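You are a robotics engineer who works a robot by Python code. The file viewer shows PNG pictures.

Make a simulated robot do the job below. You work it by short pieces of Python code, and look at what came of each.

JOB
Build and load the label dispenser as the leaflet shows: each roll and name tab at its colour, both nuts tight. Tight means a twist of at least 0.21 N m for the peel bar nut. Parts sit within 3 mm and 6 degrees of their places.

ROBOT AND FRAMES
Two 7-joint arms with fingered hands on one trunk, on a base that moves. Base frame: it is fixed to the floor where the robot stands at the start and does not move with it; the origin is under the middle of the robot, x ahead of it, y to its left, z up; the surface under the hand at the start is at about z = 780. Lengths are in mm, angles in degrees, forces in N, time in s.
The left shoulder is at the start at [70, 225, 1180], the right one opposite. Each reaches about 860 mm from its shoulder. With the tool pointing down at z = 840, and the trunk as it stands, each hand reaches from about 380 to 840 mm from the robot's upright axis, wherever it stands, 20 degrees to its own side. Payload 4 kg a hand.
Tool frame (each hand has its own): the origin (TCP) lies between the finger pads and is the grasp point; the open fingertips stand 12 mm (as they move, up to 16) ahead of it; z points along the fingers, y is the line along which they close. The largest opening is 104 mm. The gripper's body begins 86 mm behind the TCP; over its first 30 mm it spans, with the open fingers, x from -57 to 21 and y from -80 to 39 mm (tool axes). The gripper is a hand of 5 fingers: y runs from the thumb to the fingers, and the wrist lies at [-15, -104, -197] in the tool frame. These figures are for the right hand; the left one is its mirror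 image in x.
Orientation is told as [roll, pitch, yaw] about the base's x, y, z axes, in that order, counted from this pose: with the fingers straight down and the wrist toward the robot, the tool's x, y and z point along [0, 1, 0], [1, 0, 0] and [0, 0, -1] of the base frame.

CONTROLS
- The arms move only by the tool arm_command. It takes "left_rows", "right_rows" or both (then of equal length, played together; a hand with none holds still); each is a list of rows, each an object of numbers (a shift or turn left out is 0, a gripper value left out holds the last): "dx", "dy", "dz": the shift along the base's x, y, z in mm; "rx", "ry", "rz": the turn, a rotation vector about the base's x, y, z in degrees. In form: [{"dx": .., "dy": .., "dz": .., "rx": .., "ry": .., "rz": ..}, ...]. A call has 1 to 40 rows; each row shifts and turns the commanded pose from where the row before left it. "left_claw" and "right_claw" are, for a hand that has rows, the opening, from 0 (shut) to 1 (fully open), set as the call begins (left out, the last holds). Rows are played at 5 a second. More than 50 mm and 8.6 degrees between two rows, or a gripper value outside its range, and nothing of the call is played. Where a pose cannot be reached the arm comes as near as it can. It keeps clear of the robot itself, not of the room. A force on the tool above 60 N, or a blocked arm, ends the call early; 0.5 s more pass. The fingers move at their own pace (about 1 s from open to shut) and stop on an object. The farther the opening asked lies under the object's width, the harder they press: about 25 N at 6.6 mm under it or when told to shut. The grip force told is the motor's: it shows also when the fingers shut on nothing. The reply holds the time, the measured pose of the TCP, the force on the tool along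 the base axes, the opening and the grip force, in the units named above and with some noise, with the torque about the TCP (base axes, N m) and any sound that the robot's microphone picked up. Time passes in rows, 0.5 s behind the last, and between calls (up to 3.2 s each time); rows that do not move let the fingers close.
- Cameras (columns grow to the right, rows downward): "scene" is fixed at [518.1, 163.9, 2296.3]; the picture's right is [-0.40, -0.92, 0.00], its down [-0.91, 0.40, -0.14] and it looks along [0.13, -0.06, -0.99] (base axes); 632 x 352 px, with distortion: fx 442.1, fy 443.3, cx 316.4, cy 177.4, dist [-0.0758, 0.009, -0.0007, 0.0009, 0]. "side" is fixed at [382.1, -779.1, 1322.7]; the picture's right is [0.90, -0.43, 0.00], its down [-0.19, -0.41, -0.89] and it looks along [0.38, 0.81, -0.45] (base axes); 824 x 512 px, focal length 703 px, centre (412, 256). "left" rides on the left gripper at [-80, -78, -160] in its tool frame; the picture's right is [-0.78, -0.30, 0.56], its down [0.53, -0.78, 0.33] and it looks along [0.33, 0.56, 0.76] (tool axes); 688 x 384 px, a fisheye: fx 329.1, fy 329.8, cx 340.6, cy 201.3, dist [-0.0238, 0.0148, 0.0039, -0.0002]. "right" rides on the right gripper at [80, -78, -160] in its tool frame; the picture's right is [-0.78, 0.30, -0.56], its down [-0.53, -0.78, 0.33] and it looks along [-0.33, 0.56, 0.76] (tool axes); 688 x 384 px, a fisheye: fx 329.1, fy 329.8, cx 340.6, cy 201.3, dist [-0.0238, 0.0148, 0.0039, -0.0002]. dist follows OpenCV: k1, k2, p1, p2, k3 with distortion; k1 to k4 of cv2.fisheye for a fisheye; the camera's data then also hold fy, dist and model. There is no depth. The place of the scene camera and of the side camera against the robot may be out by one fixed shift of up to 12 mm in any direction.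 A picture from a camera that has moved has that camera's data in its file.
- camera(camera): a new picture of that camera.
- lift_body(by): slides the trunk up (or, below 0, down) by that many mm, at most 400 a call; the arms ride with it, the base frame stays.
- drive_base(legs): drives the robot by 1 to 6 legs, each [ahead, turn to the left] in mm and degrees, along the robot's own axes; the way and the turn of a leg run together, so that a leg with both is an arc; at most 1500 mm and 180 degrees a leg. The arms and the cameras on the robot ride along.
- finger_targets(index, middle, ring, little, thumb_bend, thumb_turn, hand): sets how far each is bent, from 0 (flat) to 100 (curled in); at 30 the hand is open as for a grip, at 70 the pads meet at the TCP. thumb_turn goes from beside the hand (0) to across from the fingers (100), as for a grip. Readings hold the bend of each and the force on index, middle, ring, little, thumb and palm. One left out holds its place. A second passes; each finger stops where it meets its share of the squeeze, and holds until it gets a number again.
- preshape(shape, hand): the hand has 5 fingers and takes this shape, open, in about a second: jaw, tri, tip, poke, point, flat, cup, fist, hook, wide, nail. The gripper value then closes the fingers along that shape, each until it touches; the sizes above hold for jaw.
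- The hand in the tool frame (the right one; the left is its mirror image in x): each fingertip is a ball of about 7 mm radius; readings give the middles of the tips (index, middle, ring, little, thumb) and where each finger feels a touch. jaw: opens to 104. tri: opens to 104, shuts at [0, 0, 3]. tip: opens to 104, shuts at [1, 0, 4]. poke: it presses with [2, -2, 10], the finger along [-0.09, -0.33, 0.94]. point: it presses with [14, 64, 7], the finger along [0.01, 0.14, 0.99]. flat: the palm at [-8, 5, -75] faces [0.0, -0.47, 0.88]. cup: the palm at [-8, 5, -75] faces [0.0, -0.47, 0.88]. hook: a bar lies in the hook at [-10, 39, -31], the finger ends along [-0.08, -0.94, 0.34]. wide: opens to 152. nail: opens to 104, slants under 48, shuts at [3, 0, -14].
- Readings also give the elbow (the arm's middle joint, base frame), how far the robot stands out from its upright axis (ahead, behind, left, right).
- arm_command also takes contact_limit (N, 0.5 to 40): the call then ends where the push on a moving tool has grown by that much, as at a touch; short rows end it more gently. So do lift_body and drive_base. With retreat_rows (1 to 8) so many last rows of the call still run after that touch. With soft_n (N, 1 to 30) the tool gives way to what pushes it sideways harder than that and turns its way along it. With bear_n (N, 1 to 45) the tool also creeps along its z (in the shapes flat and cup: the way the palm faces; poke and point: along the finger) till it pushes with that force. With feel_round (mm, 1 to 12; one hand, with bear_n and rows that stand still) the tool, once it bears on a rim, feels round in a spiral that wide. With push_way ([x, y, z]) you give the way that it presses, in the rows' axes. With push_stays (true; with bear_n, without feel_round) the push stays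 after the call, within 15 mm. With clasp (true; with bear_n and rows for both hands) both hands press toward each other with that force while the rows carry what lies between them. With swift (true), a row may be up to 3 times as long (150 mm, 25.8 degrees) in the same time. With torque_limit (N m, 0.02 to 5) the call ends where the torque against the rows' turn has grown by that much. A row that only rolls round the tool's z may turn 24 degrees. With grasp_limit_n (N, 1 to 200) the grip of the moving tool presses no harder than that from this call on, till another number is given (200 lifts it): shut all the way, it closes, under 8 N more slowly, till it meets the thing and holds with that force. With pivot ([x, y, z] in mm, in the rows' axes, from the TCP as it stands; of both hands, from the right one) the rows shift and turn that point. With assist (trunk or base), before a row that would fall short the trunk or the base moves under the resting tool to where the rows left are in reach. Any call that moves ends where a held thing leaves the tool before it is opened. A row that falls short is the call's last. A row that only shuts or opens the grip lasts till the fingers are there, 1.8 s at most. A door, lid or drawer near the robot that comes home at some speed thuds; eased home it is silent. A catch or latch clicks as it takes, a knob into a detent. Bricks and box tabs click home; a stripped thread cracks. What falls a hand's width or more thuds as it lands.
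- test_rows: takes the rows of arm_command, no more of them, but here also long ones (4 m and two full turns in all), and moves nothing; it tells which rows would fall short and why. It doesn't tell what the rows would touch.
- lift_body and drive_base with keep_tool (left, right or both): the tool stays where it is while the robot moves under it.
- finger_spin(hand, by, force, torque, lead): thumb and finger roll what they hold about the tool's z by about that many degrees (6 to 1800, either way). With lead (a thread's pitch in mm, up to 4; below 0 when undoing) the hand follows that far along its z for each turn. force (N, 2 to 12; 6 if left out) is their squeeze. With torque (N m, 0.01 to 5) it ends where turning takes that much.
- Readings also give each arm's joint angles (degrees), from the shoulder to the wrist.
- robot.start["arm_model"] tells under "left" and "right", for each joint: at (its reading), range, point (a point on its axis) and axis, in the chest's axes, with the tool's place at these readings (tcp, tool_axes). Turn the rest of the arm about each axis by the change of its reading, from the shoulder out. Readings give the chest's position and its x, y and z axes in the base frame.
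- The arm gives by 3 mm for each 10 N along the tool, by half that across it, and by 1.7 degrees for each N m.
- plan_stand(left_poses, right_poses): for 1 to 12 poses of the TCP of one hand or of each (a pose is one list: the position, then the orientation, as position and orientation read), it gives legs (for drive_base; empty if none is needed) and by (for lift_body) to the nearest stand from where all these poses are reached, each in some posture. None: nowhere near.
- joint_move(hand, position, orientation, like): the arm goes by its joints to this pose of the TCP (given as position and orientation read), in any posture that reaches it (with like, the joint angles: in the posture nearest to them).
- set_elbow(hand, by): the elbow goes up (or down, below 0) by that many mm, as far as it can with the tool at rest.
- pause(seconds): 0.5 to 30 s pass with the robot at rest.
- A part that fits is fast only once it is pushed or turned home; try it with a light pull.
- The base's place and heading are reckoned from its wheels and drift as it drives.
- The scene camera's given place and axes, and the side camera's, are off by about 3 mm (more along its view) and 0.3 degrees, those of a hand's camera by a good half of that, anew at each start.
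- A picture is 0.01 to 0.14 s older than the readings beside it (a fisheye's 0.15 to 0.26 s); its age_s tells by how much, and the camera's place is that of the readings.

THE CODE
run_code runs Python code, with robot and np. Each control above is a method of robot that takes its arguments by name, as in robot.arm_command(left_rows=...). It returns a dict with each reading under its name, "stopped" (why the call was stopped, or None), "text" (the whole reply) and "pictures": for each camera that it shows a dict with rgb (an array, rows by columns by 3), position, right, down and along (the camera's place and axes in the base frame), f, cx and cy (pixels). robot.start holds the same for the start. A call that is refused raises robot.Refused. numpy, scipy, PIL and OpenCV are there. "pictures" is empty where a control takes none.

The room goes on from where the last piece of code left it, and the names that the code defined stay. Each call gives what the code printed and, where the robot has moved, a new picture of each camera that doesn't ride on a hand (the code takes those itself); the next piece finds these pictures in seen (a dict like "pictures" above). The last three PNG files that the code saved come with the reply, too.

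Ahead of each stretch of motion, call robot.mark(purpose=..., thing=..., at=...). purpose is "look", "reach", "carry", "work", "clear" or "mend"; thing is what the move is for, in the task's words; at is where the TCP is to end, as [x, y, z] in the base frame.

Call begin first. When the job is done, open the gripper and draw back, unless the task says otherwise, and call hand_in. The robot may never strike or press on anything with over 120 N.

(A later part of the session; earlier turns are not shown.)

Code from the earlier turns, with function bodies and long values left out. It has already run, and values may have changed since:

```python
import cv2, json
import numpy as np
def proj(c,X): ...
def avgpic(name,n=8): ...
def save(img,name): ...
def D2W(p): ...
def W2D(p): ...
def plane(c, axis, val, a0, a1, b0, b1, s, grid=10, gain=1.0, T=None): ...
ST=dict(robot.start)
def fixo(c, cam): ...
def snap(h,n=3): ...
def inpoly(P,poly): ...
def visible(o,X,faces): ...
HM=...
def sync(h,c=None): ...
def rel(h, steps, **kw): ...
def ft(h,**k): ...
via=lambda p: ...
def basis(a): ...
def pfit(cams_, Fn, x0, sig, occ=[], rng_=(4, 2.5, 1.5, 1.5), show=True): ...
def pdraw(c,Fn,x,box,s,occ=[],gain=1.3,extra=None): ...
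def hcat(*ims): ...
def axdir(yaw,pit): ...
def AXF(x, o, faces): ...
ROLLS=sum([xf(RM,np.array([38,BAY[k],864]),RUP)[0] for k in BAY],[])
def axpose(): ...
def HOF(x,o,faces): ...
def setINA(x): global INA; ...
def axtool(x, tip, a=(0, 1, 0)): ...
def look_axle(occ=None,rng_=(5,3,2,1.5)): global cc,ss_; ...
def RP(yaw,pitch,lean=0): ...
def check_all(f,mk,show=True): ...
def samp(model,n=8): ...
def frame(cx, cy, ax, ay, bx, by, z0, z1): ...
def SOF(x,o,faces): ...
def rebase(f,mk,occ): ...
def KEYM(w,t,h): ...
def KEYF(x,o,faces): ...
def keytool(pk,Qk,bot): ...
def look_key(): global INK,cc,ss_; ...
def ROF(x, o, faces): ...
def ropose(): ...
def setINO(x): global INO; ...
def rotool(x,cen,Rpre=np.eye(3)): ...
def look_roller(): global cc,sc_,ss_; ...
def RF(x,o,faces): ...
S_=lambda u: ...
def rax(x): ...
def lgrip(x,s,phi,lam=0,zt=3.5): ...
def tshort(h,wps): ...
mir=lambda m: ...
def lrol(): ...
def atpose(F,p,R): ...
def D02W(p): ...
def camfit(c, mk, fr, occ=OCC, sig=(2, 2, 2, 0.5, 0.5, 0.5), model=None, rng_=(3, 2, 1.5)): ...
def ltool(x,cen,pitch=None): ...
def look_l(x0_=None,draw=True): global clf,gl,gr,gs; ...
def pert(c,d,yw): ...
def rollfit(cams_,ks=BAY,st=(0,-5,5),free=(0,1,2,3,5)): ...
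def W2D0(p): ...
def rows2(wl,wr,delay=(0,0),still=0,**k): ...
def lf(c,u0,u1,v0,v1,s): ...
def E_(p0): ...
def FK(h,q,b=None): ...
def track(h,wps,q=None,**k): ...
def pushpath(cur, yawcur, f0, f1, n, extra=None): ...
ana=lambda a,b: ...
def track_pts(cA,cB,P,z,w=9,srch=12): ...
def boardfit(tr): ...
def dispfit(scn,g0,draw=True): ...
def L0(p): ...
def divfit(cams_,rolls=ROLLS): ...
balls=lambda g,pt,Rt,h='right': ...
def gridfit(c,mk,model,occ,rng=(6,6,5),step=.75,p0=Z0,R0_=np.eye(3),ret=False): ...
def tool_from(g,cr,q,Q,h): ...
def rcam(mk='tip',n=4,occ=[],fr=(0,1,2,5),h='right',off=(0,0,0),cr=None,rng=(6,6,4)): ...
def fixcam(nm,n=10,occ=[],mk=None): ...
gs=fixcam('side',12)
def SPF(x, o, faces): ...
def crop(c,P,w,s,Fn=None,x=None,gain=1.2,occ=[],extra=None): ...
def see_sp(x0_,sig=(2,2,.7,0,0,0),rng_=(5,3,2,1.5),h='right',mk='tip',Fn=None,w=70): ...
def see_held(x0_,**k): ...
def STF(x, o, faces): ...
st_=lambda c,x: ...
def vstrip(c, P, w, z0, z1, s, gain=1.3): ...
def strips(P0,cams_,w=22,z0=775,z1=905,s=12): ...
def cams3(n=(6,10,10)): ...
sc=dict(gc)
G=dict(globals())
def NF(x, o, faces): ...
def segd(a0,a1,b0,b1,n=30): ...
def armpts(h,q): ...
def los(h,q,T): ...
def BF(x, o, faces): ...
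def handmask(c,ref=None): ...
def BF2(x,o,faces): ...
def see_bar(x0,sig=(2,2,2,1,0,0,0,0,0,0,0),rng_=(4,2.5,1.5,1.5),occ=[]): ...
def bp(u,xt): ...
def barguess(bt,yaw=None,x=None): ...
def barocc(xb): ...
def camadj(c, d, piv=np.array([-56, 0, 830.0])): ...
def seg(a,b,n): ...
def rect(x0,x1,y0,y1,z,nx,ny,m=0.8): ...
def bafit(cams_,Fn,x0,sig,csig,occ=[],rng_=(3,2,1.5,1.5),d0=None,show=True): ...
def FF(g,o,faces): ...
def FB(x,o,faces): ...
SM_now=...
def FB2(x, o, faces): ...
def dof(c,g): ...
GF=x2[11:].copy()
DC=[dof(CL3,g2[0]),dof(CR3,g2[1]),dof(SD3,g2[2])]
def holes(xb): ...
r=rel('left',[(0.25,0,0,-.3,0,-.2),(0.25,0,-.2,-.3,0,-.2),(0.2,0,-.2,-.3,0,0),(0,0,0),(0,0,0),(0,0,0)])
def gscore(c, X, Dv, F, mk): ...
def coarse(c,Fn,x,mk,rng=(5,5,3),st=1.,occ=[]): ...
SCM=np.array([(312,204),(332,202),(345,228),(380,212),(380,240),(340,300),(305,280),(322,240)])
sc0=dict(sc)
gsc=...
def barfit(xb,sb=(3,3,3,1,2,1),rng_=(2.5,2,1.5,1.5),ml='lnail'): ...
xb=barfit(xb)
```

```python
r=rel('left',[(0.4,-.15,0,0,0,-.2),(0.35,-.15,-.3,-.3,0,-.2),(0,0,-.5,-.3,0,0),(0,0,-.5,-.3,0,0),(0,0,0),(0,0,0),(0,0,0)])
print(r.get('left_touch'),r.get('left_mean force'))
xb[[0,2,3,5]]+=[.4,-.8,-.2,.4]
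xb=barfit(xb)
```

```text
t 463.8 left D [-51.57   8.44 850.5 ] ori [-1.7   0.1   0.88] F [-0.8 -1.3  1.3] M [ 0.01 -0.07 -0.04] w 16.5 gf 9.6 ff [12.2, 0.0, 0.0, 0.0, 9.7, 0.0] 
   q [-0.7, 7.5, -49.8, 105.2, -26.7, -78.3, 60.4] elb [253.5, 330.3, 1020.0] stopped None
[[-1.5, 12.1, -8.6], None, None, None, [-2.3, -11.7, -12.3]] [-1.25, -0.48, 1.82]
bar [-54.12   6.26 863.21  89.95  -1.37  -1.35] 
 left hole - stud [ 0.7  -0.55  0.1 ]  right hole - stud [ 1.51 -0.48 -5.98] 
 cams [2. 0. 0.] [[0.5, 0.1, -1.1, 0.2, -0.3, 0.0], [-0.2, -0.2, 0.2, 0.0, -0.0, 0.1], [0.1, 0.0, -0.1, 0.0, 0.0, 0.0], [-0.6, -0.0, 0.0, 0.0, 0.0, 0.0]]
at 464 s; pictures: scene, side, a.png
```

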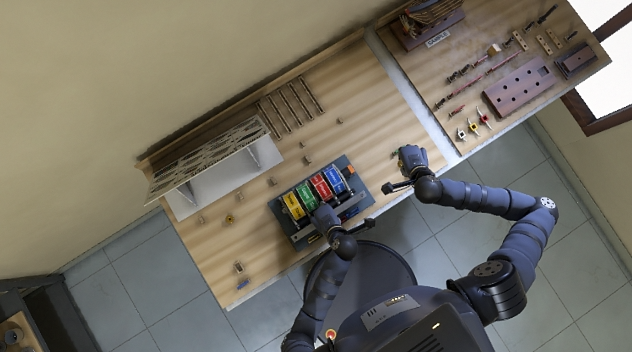

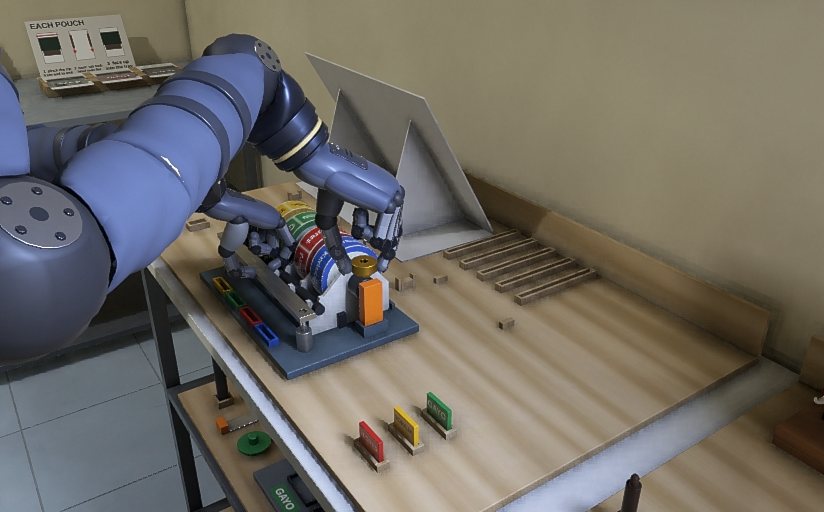

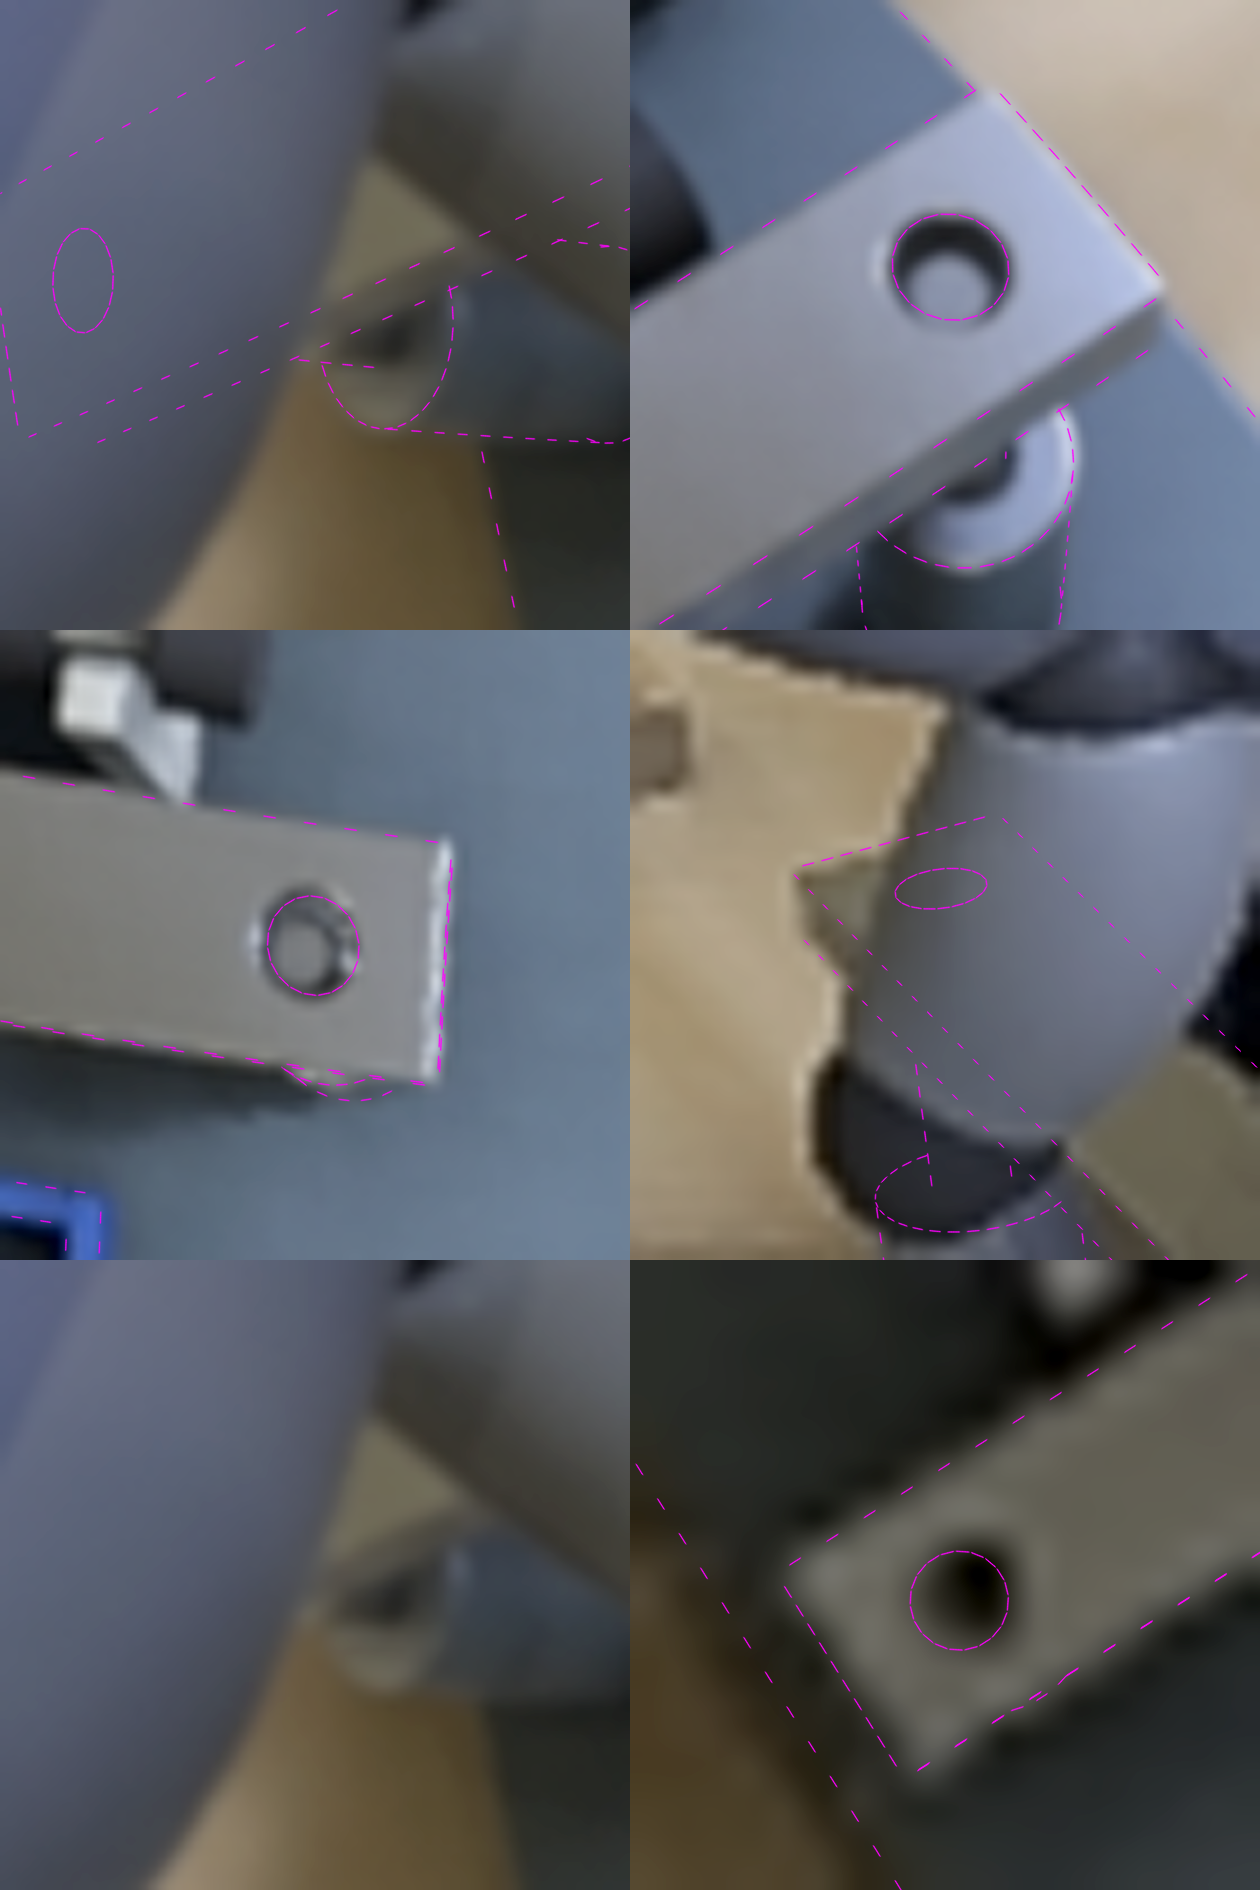

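```python
print(ST['time_s'],xb)
r=rel('left',[(-0.1,.3,0),(-0.1,.3,0),(-0.1,.3,0),(0,.2,0),(0,0,0),(0,0,0),(0,0,0)])
print(r.get('left_touch'),r.get('left_mean force'))
xb[[0,1]]+=[-.2,.8]
xb=barfit(xb,rng_=(3,2,1.5,1.5))
```

```text
463.8 [-54.12   6.26 863.21  89.95  -1.37  -1.35 284.26  22.27   7.5  258.36   4.5 ]
t 465.3 left D [-51.42   8.82 850.4 ] ori [-1.7   0.    0.88] F [-1.77 -1.05  2.7 ] M [-0.01 -0.04 -0.01] w 16.6 gf 9.3 ff [14.6, 0.0, 0.0, 0.1, 10.4, 0.1] 
   q [-0.7, 7.5, -49.7, 105.2, -26.7, -78.2, 60.4] elb [251.1, 329.0, 1020.6] stopped None
[[-0.3, 12.5, -8.3], None, None, None, [-1.3, -11.9, -11.7]] [-1.44, -0.98, 2.32]
bar [-53.82   6.86 862.53  89.78  -1.73  -1.2 ] 
 left hole - stud [ 1.43  0.04 -0.93]  right hole - stud [ 1.47  0.1  -6.33] 
 cams [2. 1. 0.] [[0.5, -0.9, -1.1, 0.2, -0.3, 0.0], [1.1, -0.5, 1.0, 0.1, -0.0, 0.0], [0.1, 0.0, -0.1, 0.0, 0.0, 0.0], [-0.6, -0.0, 0.0, 0.0, 0.0, 0.0]]
at 465 s; pictures: scene, side, a.png
```

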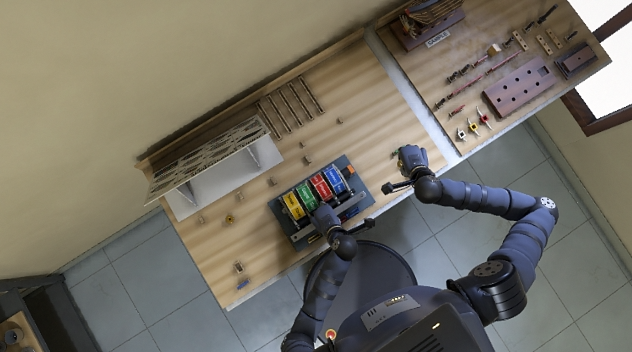

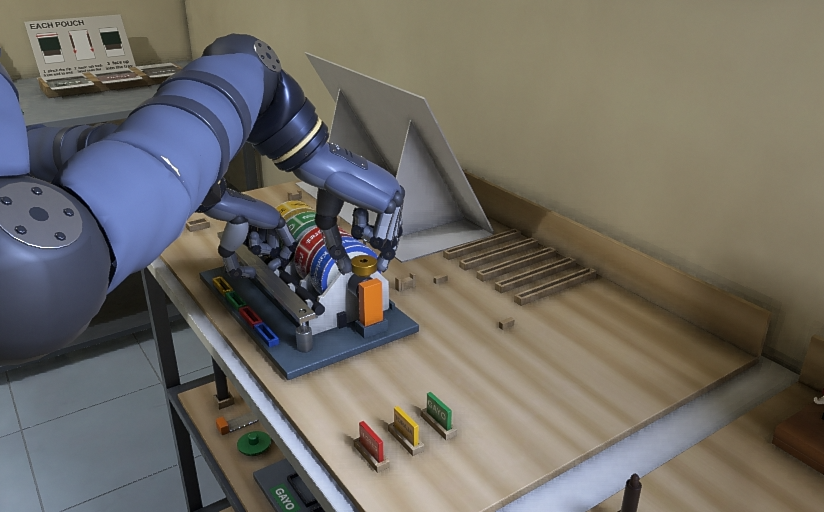

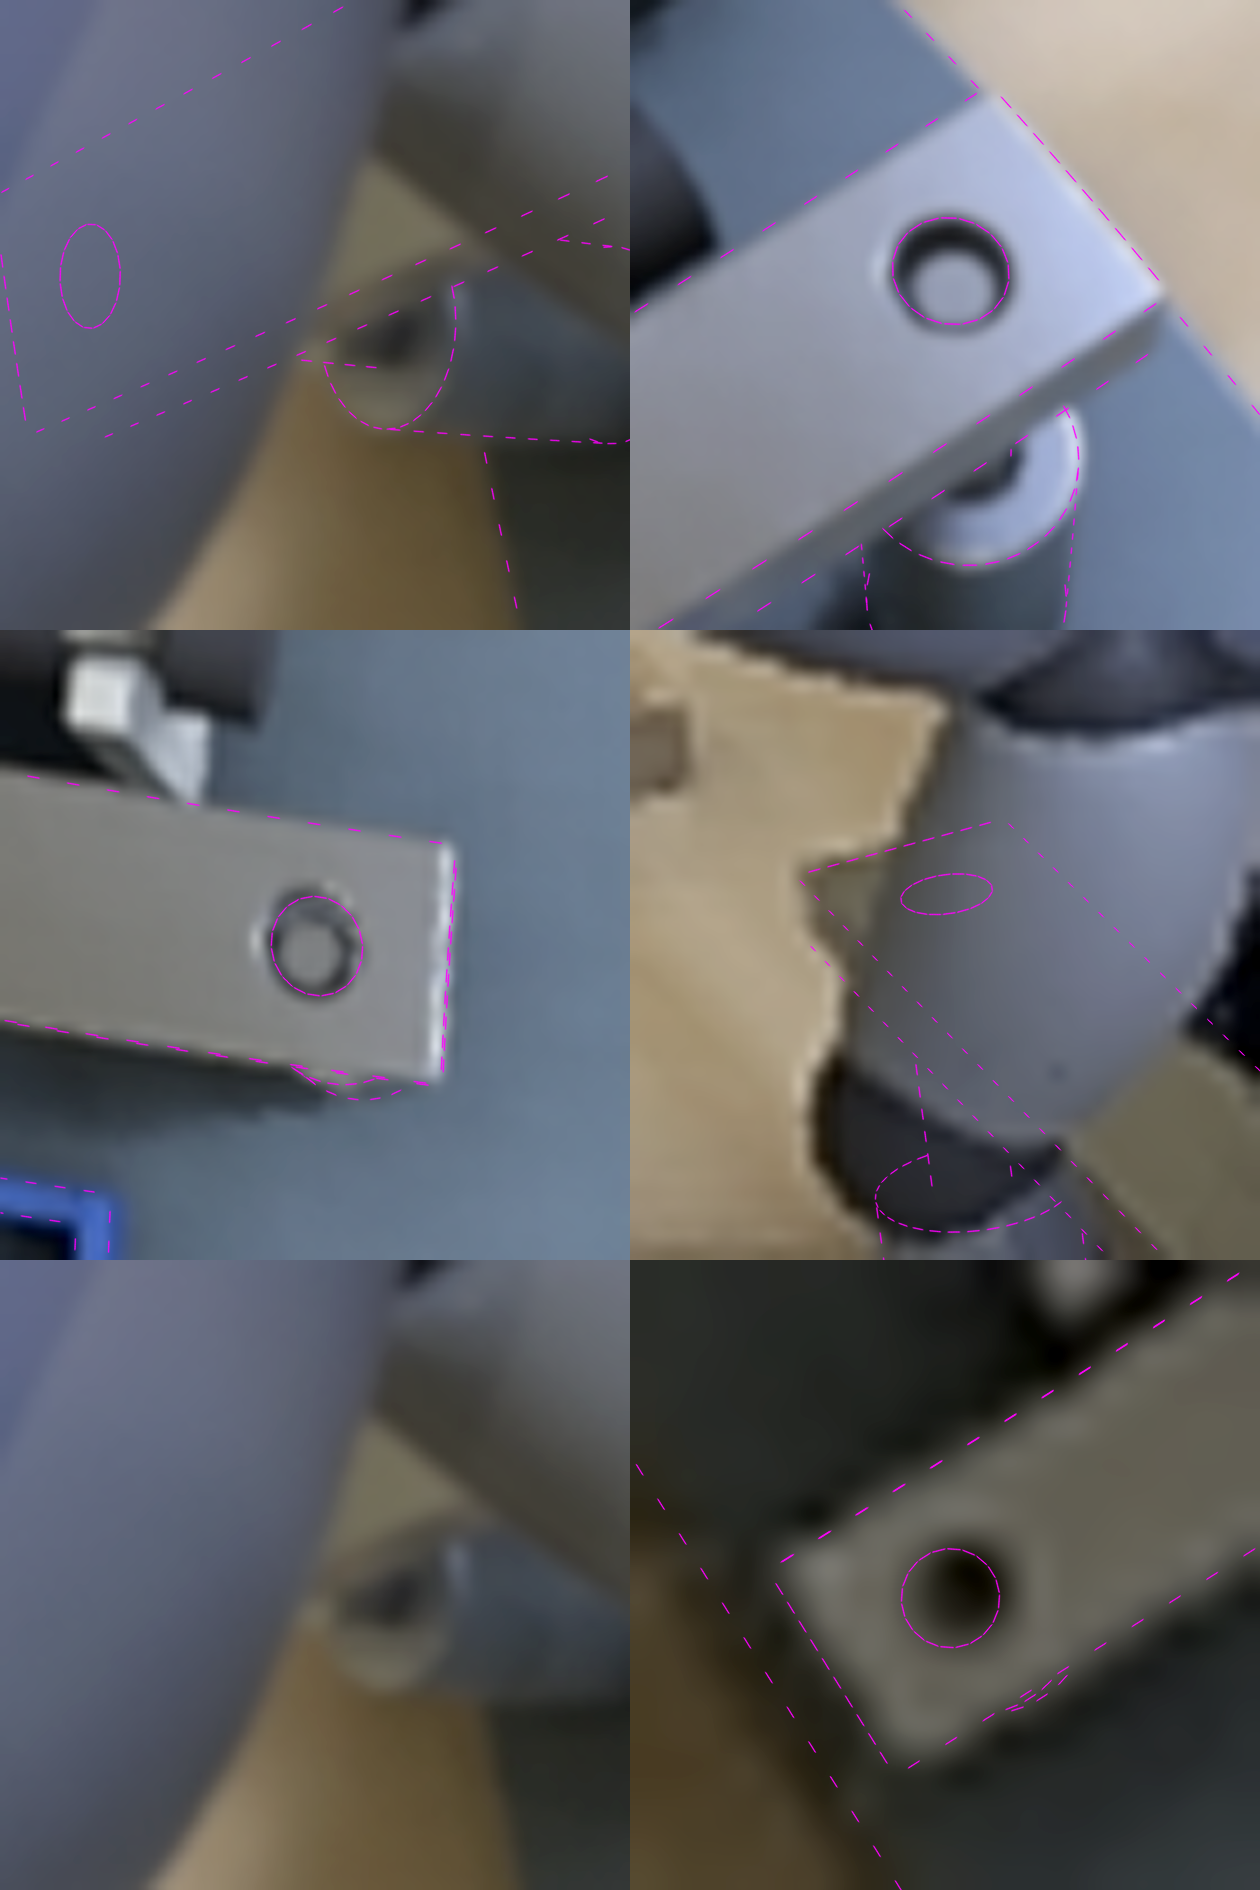

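```python
PL=np.r_[GF[0:2],0];sdn_=dict(gs);sdn_['rgb']=avgpic('side',20)['rgb']
ims=[]
for k in ['sdx','gs2','sA','gs']:
    c=dict(gs);c['rgb']=G[k]['rgb'];ims.append(vstrip(c,PL,22,800,885,9)[0])
im,e=vstrip(sdn_,PL,22,800,885,9);print(e)
im0=ims
save(np.vstack([np.hstack(ims[:3]),np.hstack([im,ims[3],im])]),'a.png')
```

```text
[ 0.95 -0.31  0.  ]
at 465 s; pictures: a.png
```

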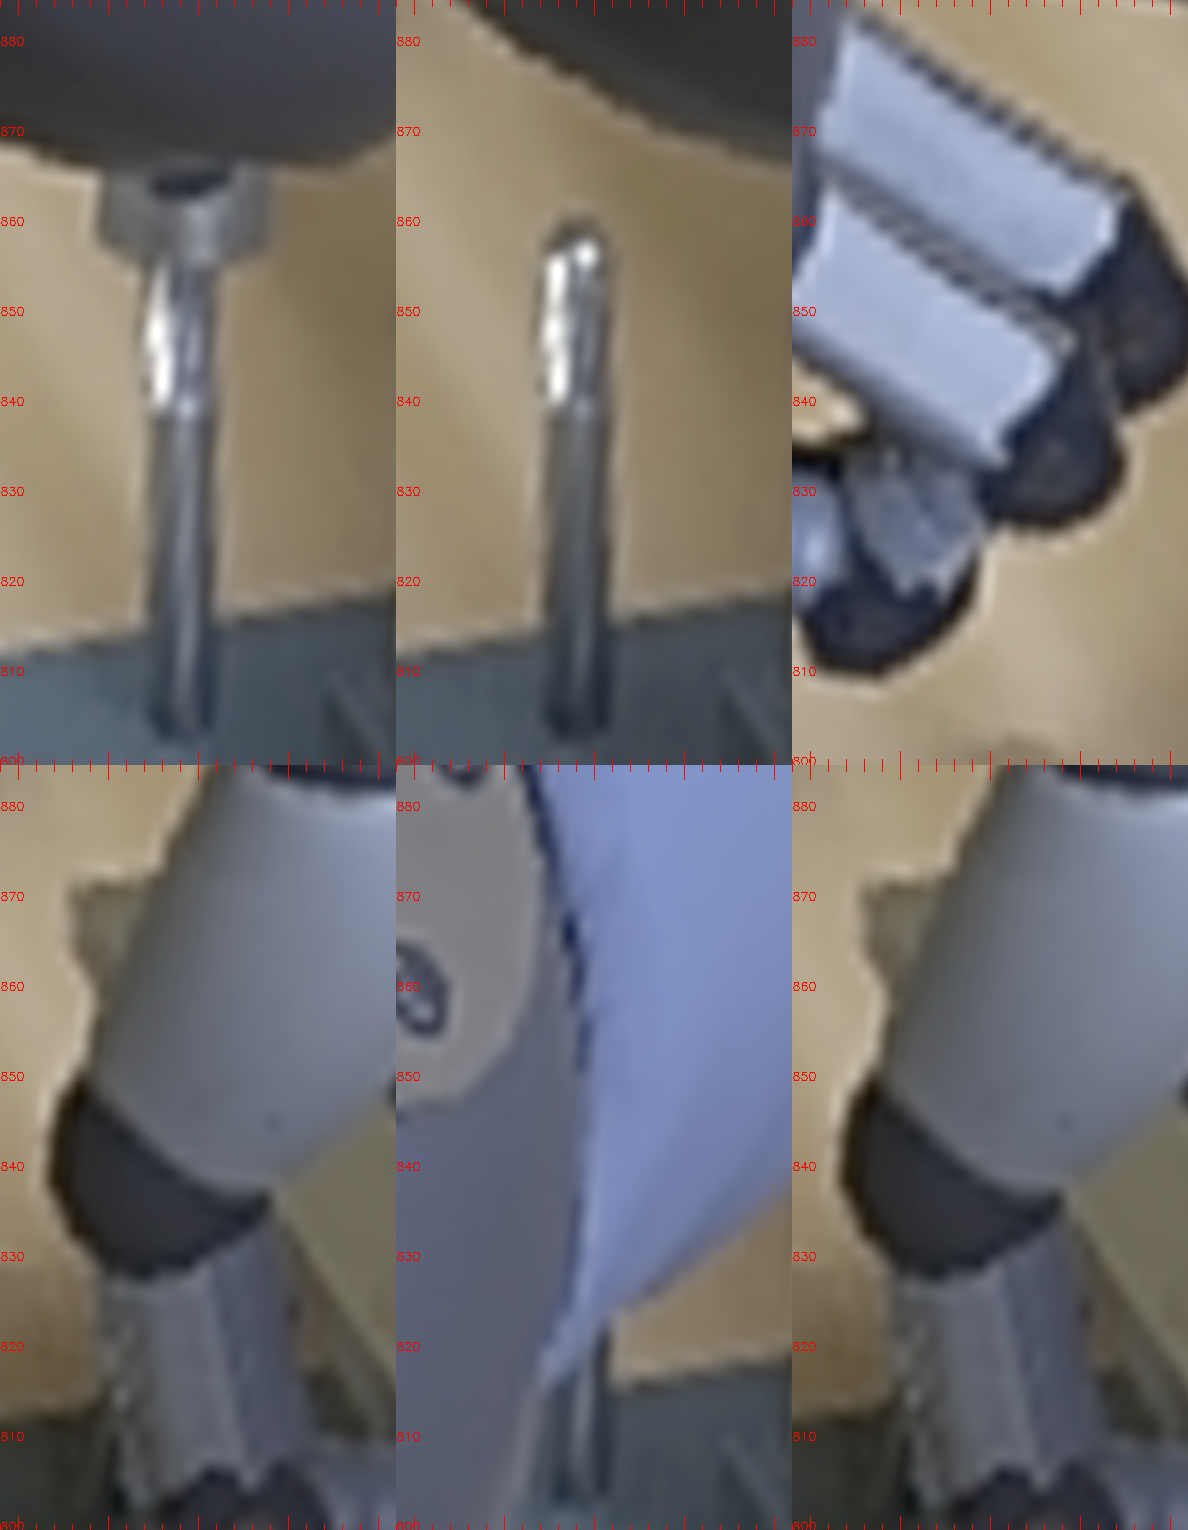

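```python
r=rel('left',[(-0.15,.05,0,-.15,0,.05)]*6+[(0,0,0),(0,0,0)])
print(r.get('left_touch'),r.get('left_mean force'))
xb[[0,3]]+=[-.7,.3]
xb=barfit(xb,rng_=(3,2,1.5,1.5))
sdn_=dict(gs);sdn_['rgb']=avgpic('side',20)['rgb'];im_prev=im;im,e=vstrip(sdn_,PL,22,800,885,9);save(np.hstack([im0[1],im_prev,im]),'b.png')
```

```text
t 467.0 left D [-52.21   9.65 851.6 ] ori [-2.6   0.3   0.78] F [ 1.24 -0.49  2.9 ] M [ 0.   -0.04 -0.02] w 16.5 gf 9.1 ff [12.5, 0.0, 0.1, 0.0, 8.7, 0.0] 
   q [-1.1, 7.9, -49.4, 105.7, -26.0, -77.7, 60.5] elb [251.7, 333.0, 1019.9] stopped None
[[-0.8, 12.5, -8.9], None, None, None, [-0.6, -11.5, -11.3]] [0.93, -0.8, 2.52]
bar [-54.85   7.42 863.06  89.43  -0.79  -1.36] 
 left hole - stud [ 1.07  0.6  -0.03]  right hole - stud [-0.47  0.69 -6.17] 
 cams [1.  0.  1.5] [[-0.2, 0.2, -0.5, 0.2, -0.3, 0.1], [1.2, -0.6, 0.9, 0.0, -0.0, 0.0], [0.1, 0.0, -0.1, 0.0, 0.0, 0.0], [-0.5, 0.1, 0.0, 0.0, 0.0, 0.0]]
at 467 s; pictures: scene, side, a.png, b.png
```

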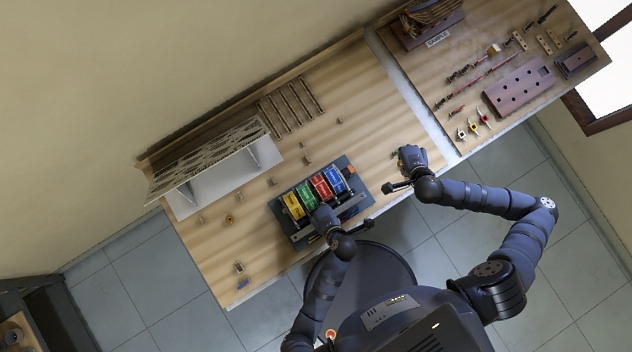

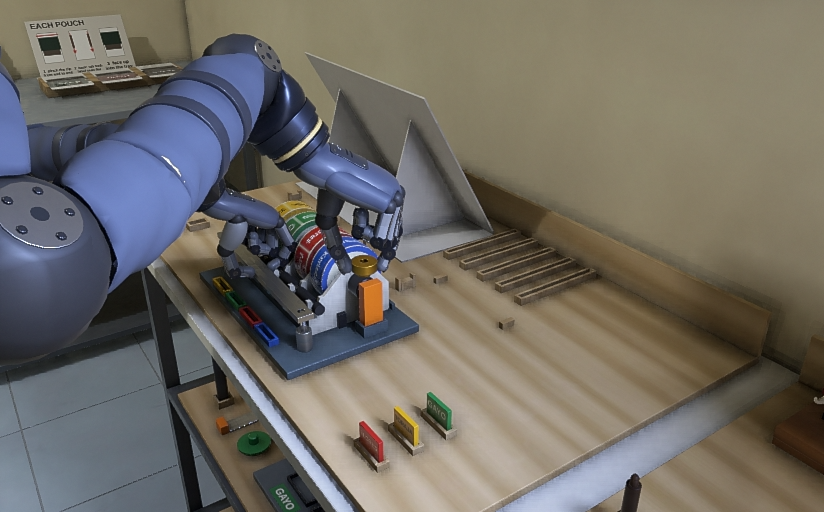

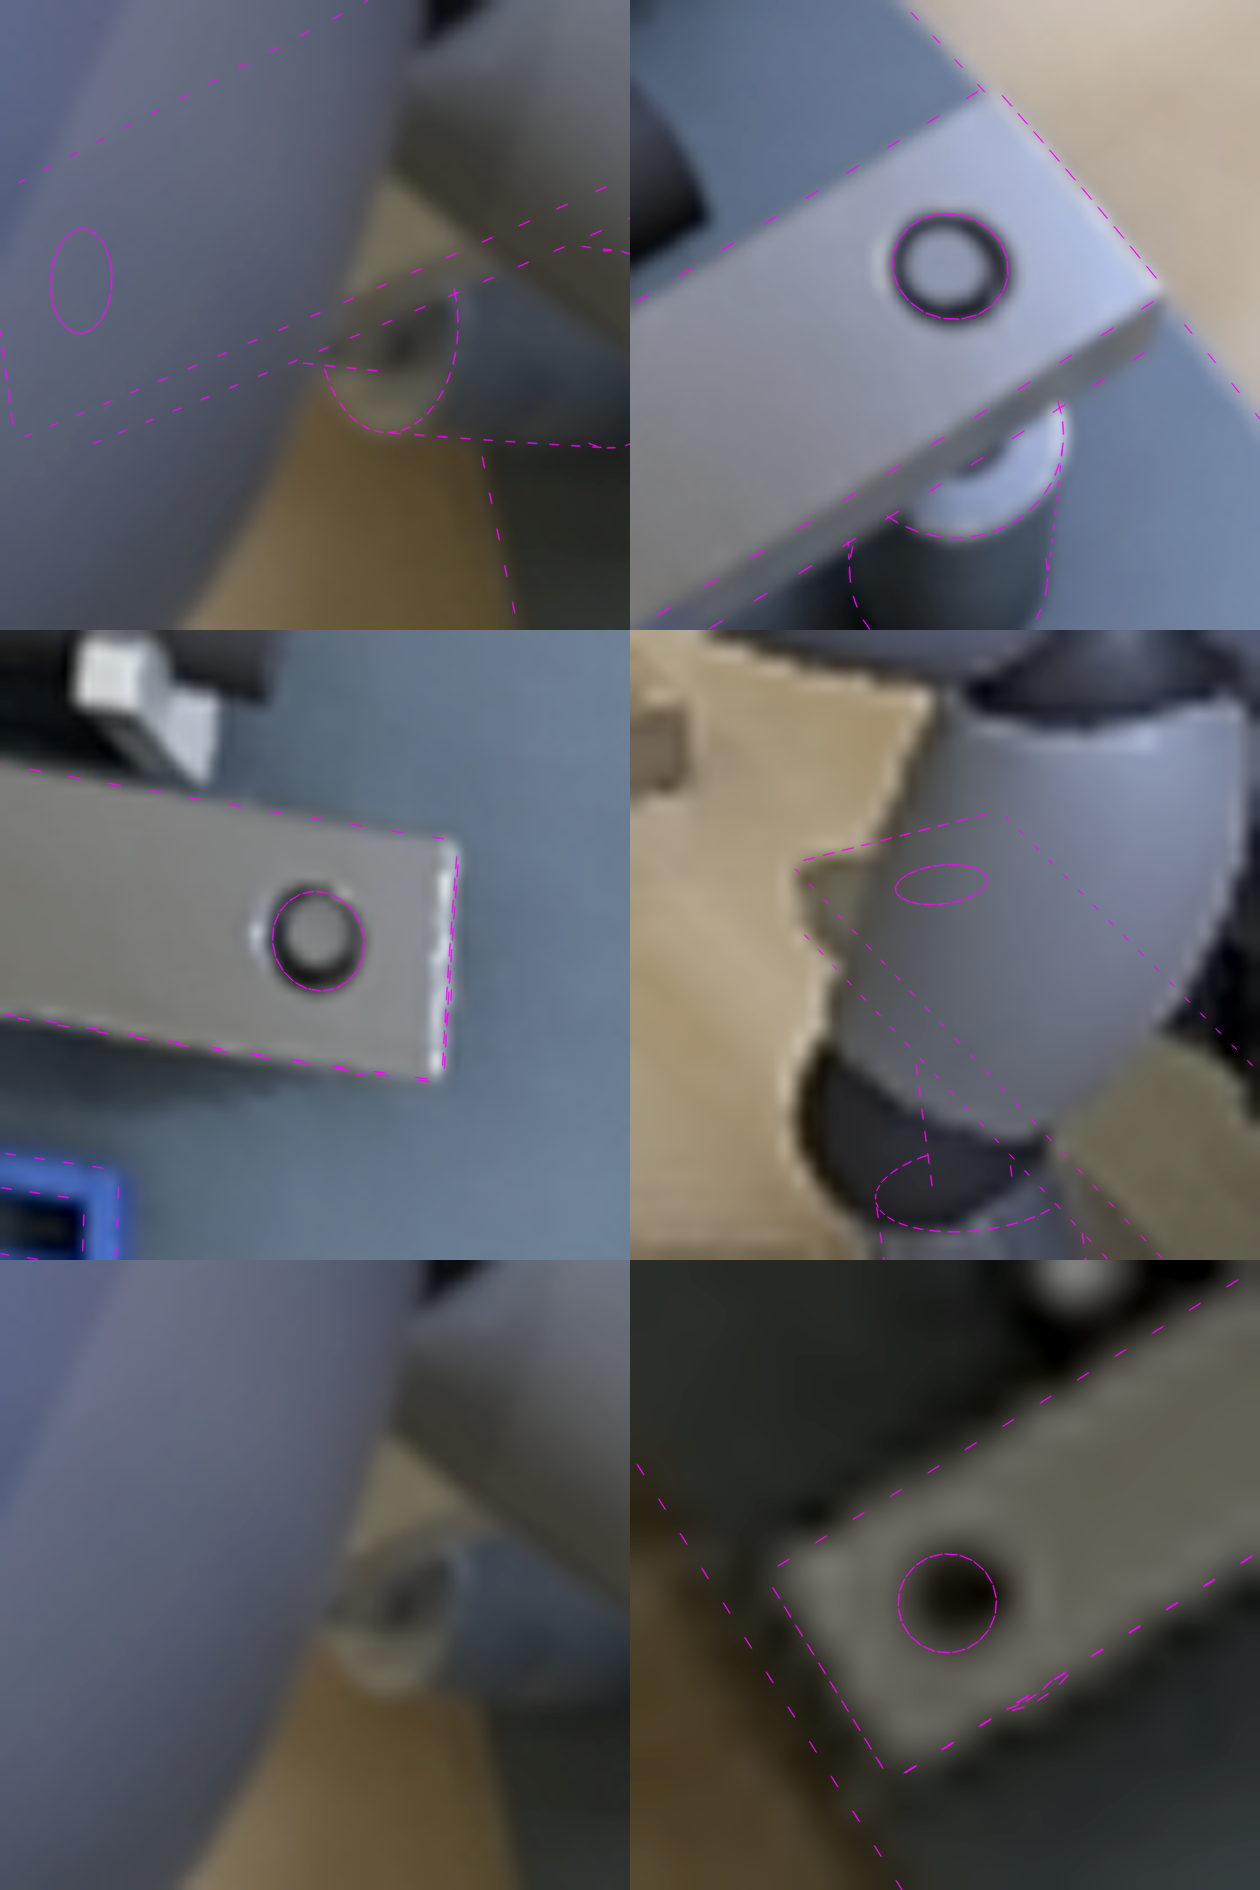

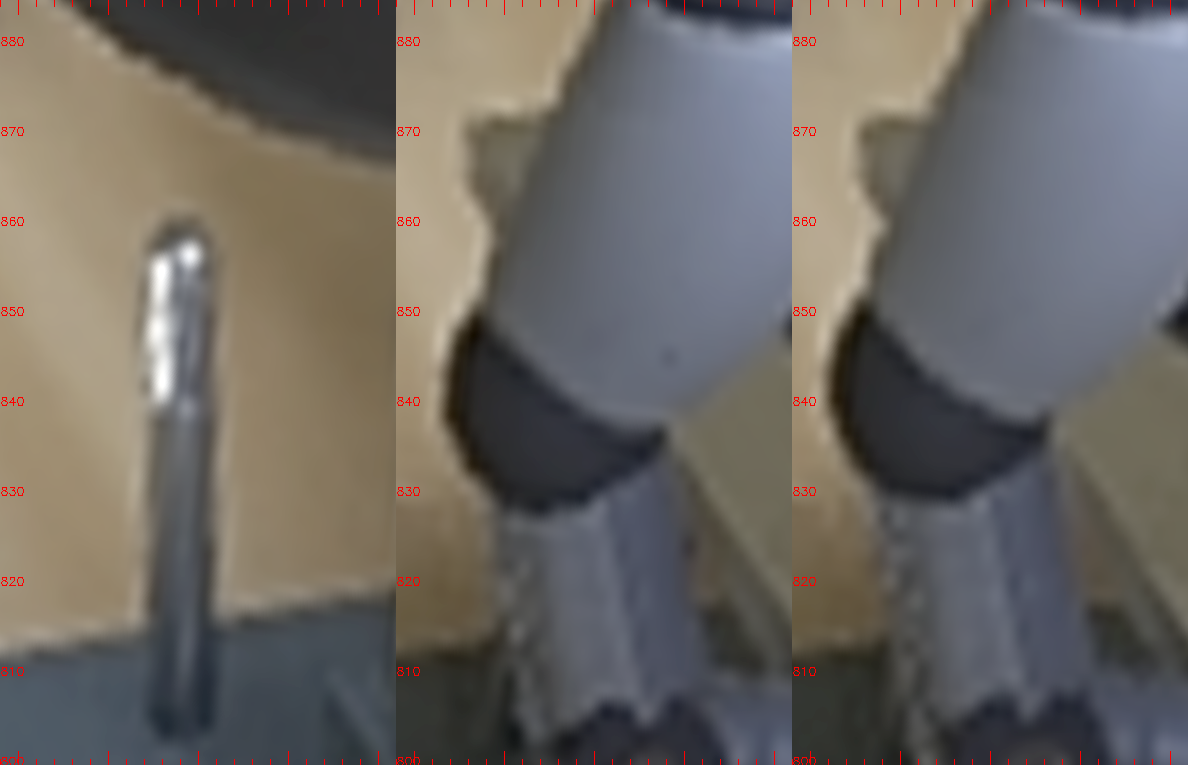

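```python
r=rel('left',[(-0.14,0,-.1,-.12,0,.1)]*5+[(0,0,0),(0,0,0)])
print(r.get('left_touch'),r.get('left_mean force'))
xb[[0,3]]+=[-.7,.3]
xb=barfit(xb,rng_=(3,2,1.5,1.5))
sdn_=dict(gs);sdn_['rgb']=avgpic('side',20)['rgb'];im_prev=im;im,e=vstrip(sdn_,PL,22,800,885,9);save(np.hstack([im0[1],im_prev,im]),'b.png')
```

```text
t 468.5 left D [-52.46   9.99 851.2 ] ori [-3.4  -0.4   1.58] F [ 0.59 -1.5   4.8 ] M [-0.02 -0.14  0.  ] w 16.8 gf 9.4 ff [15.5, 0.1, 0.0, 0.0, 10.0, 0.0] 
   q [-1.7, 8.0, -49.2, 105.9, -26.6, -76.9, 61.6] elb [248.6, 332.3, 1018.7] stopped None
[[-1.3, 13.1, -9.5], None, None, None, [-1.3, -11.4, -11.3]] [0.46, -1.52, 4.2]
bar [-54.15   6.7  861.44  90.44  -3.1    0.11] 
 left hole - stud [-0.19 -0.26 -4.95]  right hole - stud [ 2.81 -0.26 -4.46] 
 cams [ 2.   0.  -1.5] [[-0.0, -0.2, 1.4, 0.3, 0.1, 0.1], [1.5, -1.3, 2.5, 1.5, 1.5, 0.1], [-0.1, 0.0, 0.1, 0.0, 0.0, 0.0], [0.2, -0.4, 0.0, 0.0, 0.0, 0.0]]
at 469 s; pictures: scene, side, a.png, b.png
```

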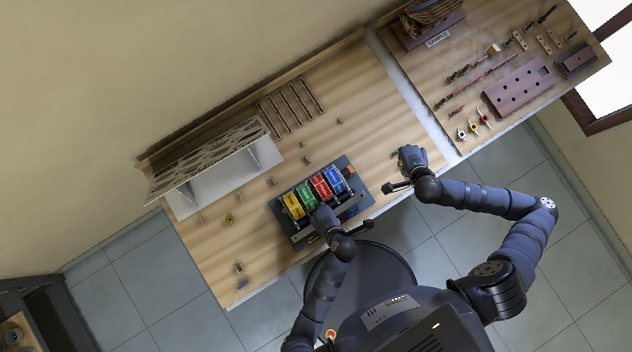

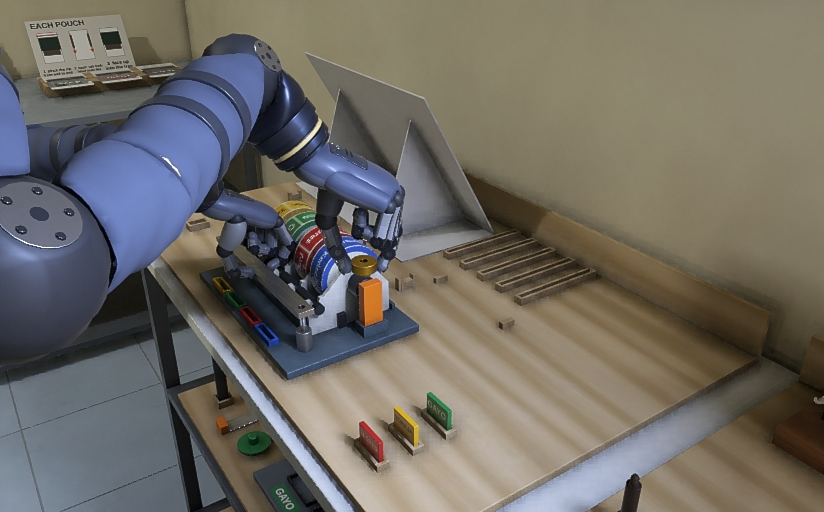

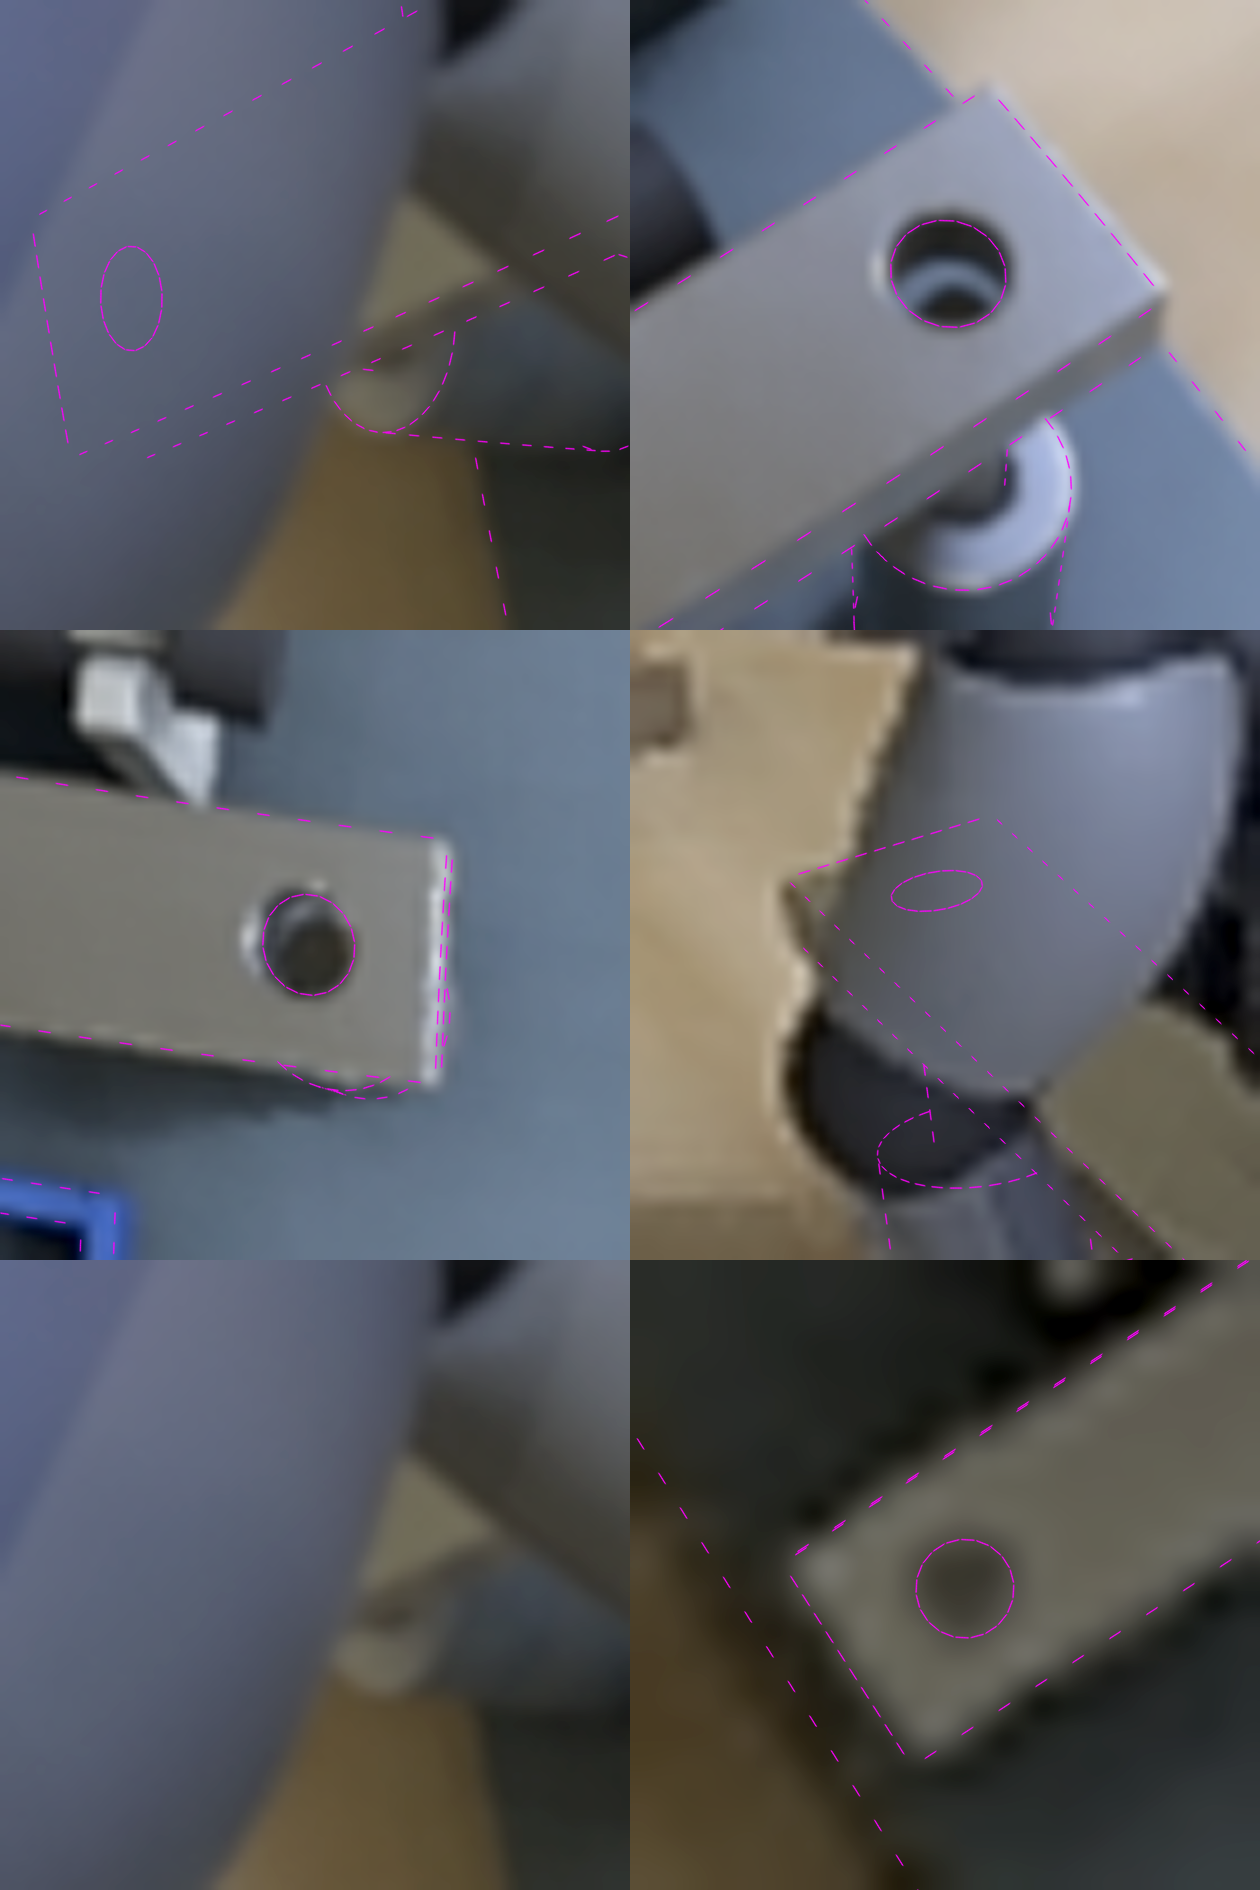

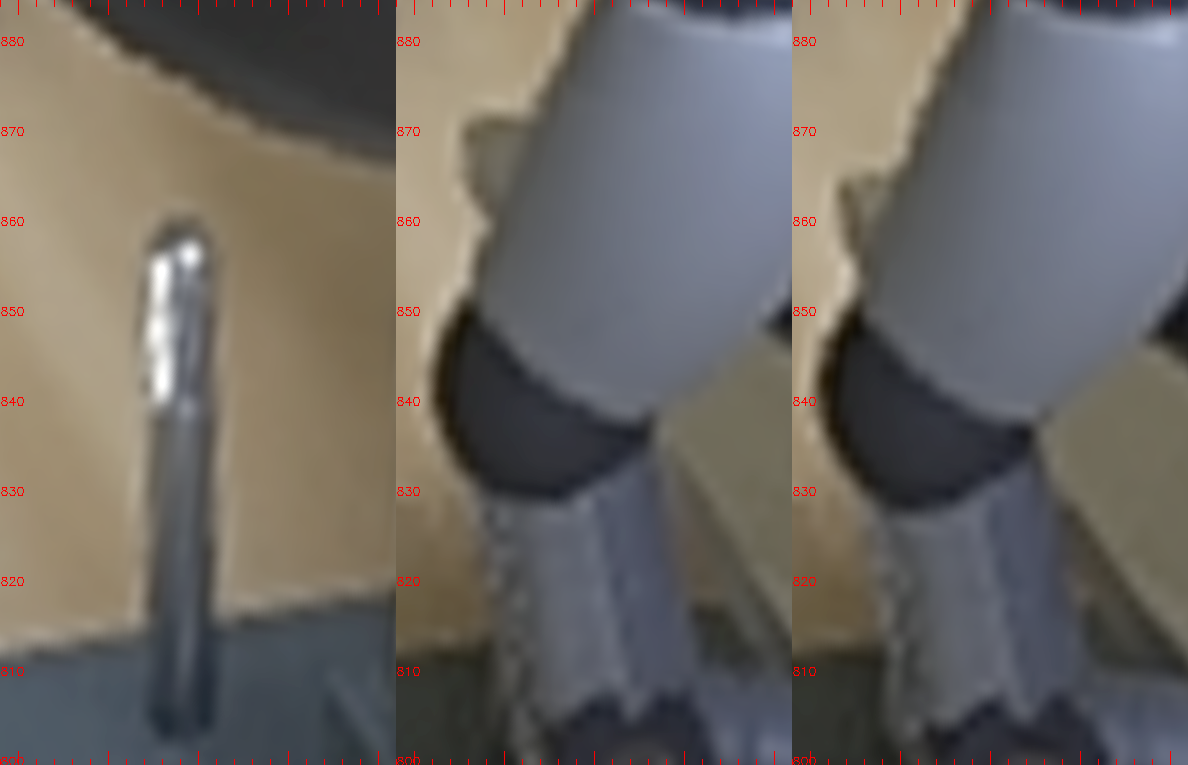

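```python
r=rel('left',[(0,.08,0,.4,0,0)]*5+[(0,0,0),(0,0,0)])
print(r.get('left_touch'),r.get('left_mean force'))
xb[:6]=[-54.7,7,862.8,90,-1,0]
xb=barfit(xb,rng_=(3,2,1.5,1.5))
sdn_=dict(gs);sdn_['rgb']=avgpic('side',20)['rgb'];im_prev=im;im,e=vstrip(sdn_,PL,22,800,885,9);save(np.hstack([im0[1],im_prev,im]),'b.png')
```

```text
t 470.0 left D [-53.21  10.4  851.6 ] ori [-1.5   0.    1.38] F [-0.03 -0.9   3.5 ] M [ 0.01 -0.09  0.  ] w 16.9 gf 8.7 ff [14.8, 0.1, 0.0, 0.0, 9.9, 0.1] 
   q [-1.2, 7.2, -49.7, 105.3, -27.5, -78.7, 60.7] elb [248.2, 326.9, 1019.6] stopped None
[[-1.0, 13.2, -9.1], None, None, None, [-1.7, -11.3, -11.1]] [0.58, -0.31, 3.31]
bar [-55.68   7.7  862.96  90.17  -1.61  -0.42] 
 left hole - stud [-1.31  0.81 -2.26]  right hole - stud [ 0.46  0.81 -4.13] 
 cams [1. 2. 0.] [[-0.6, -0.5, -0.2, 0.2, -0.4, 0.1], [1.2, -0.8, 1.4, 0.3, 0.0, 0.1], [-0.0, 0.0, 0.0, 0.0, 0.0, 0.0], [-0.5, -0.1, 0.0, 0.0, 0.0, 0.0]]
at 470 s; pictures: scene, side, a.png, b.png
```

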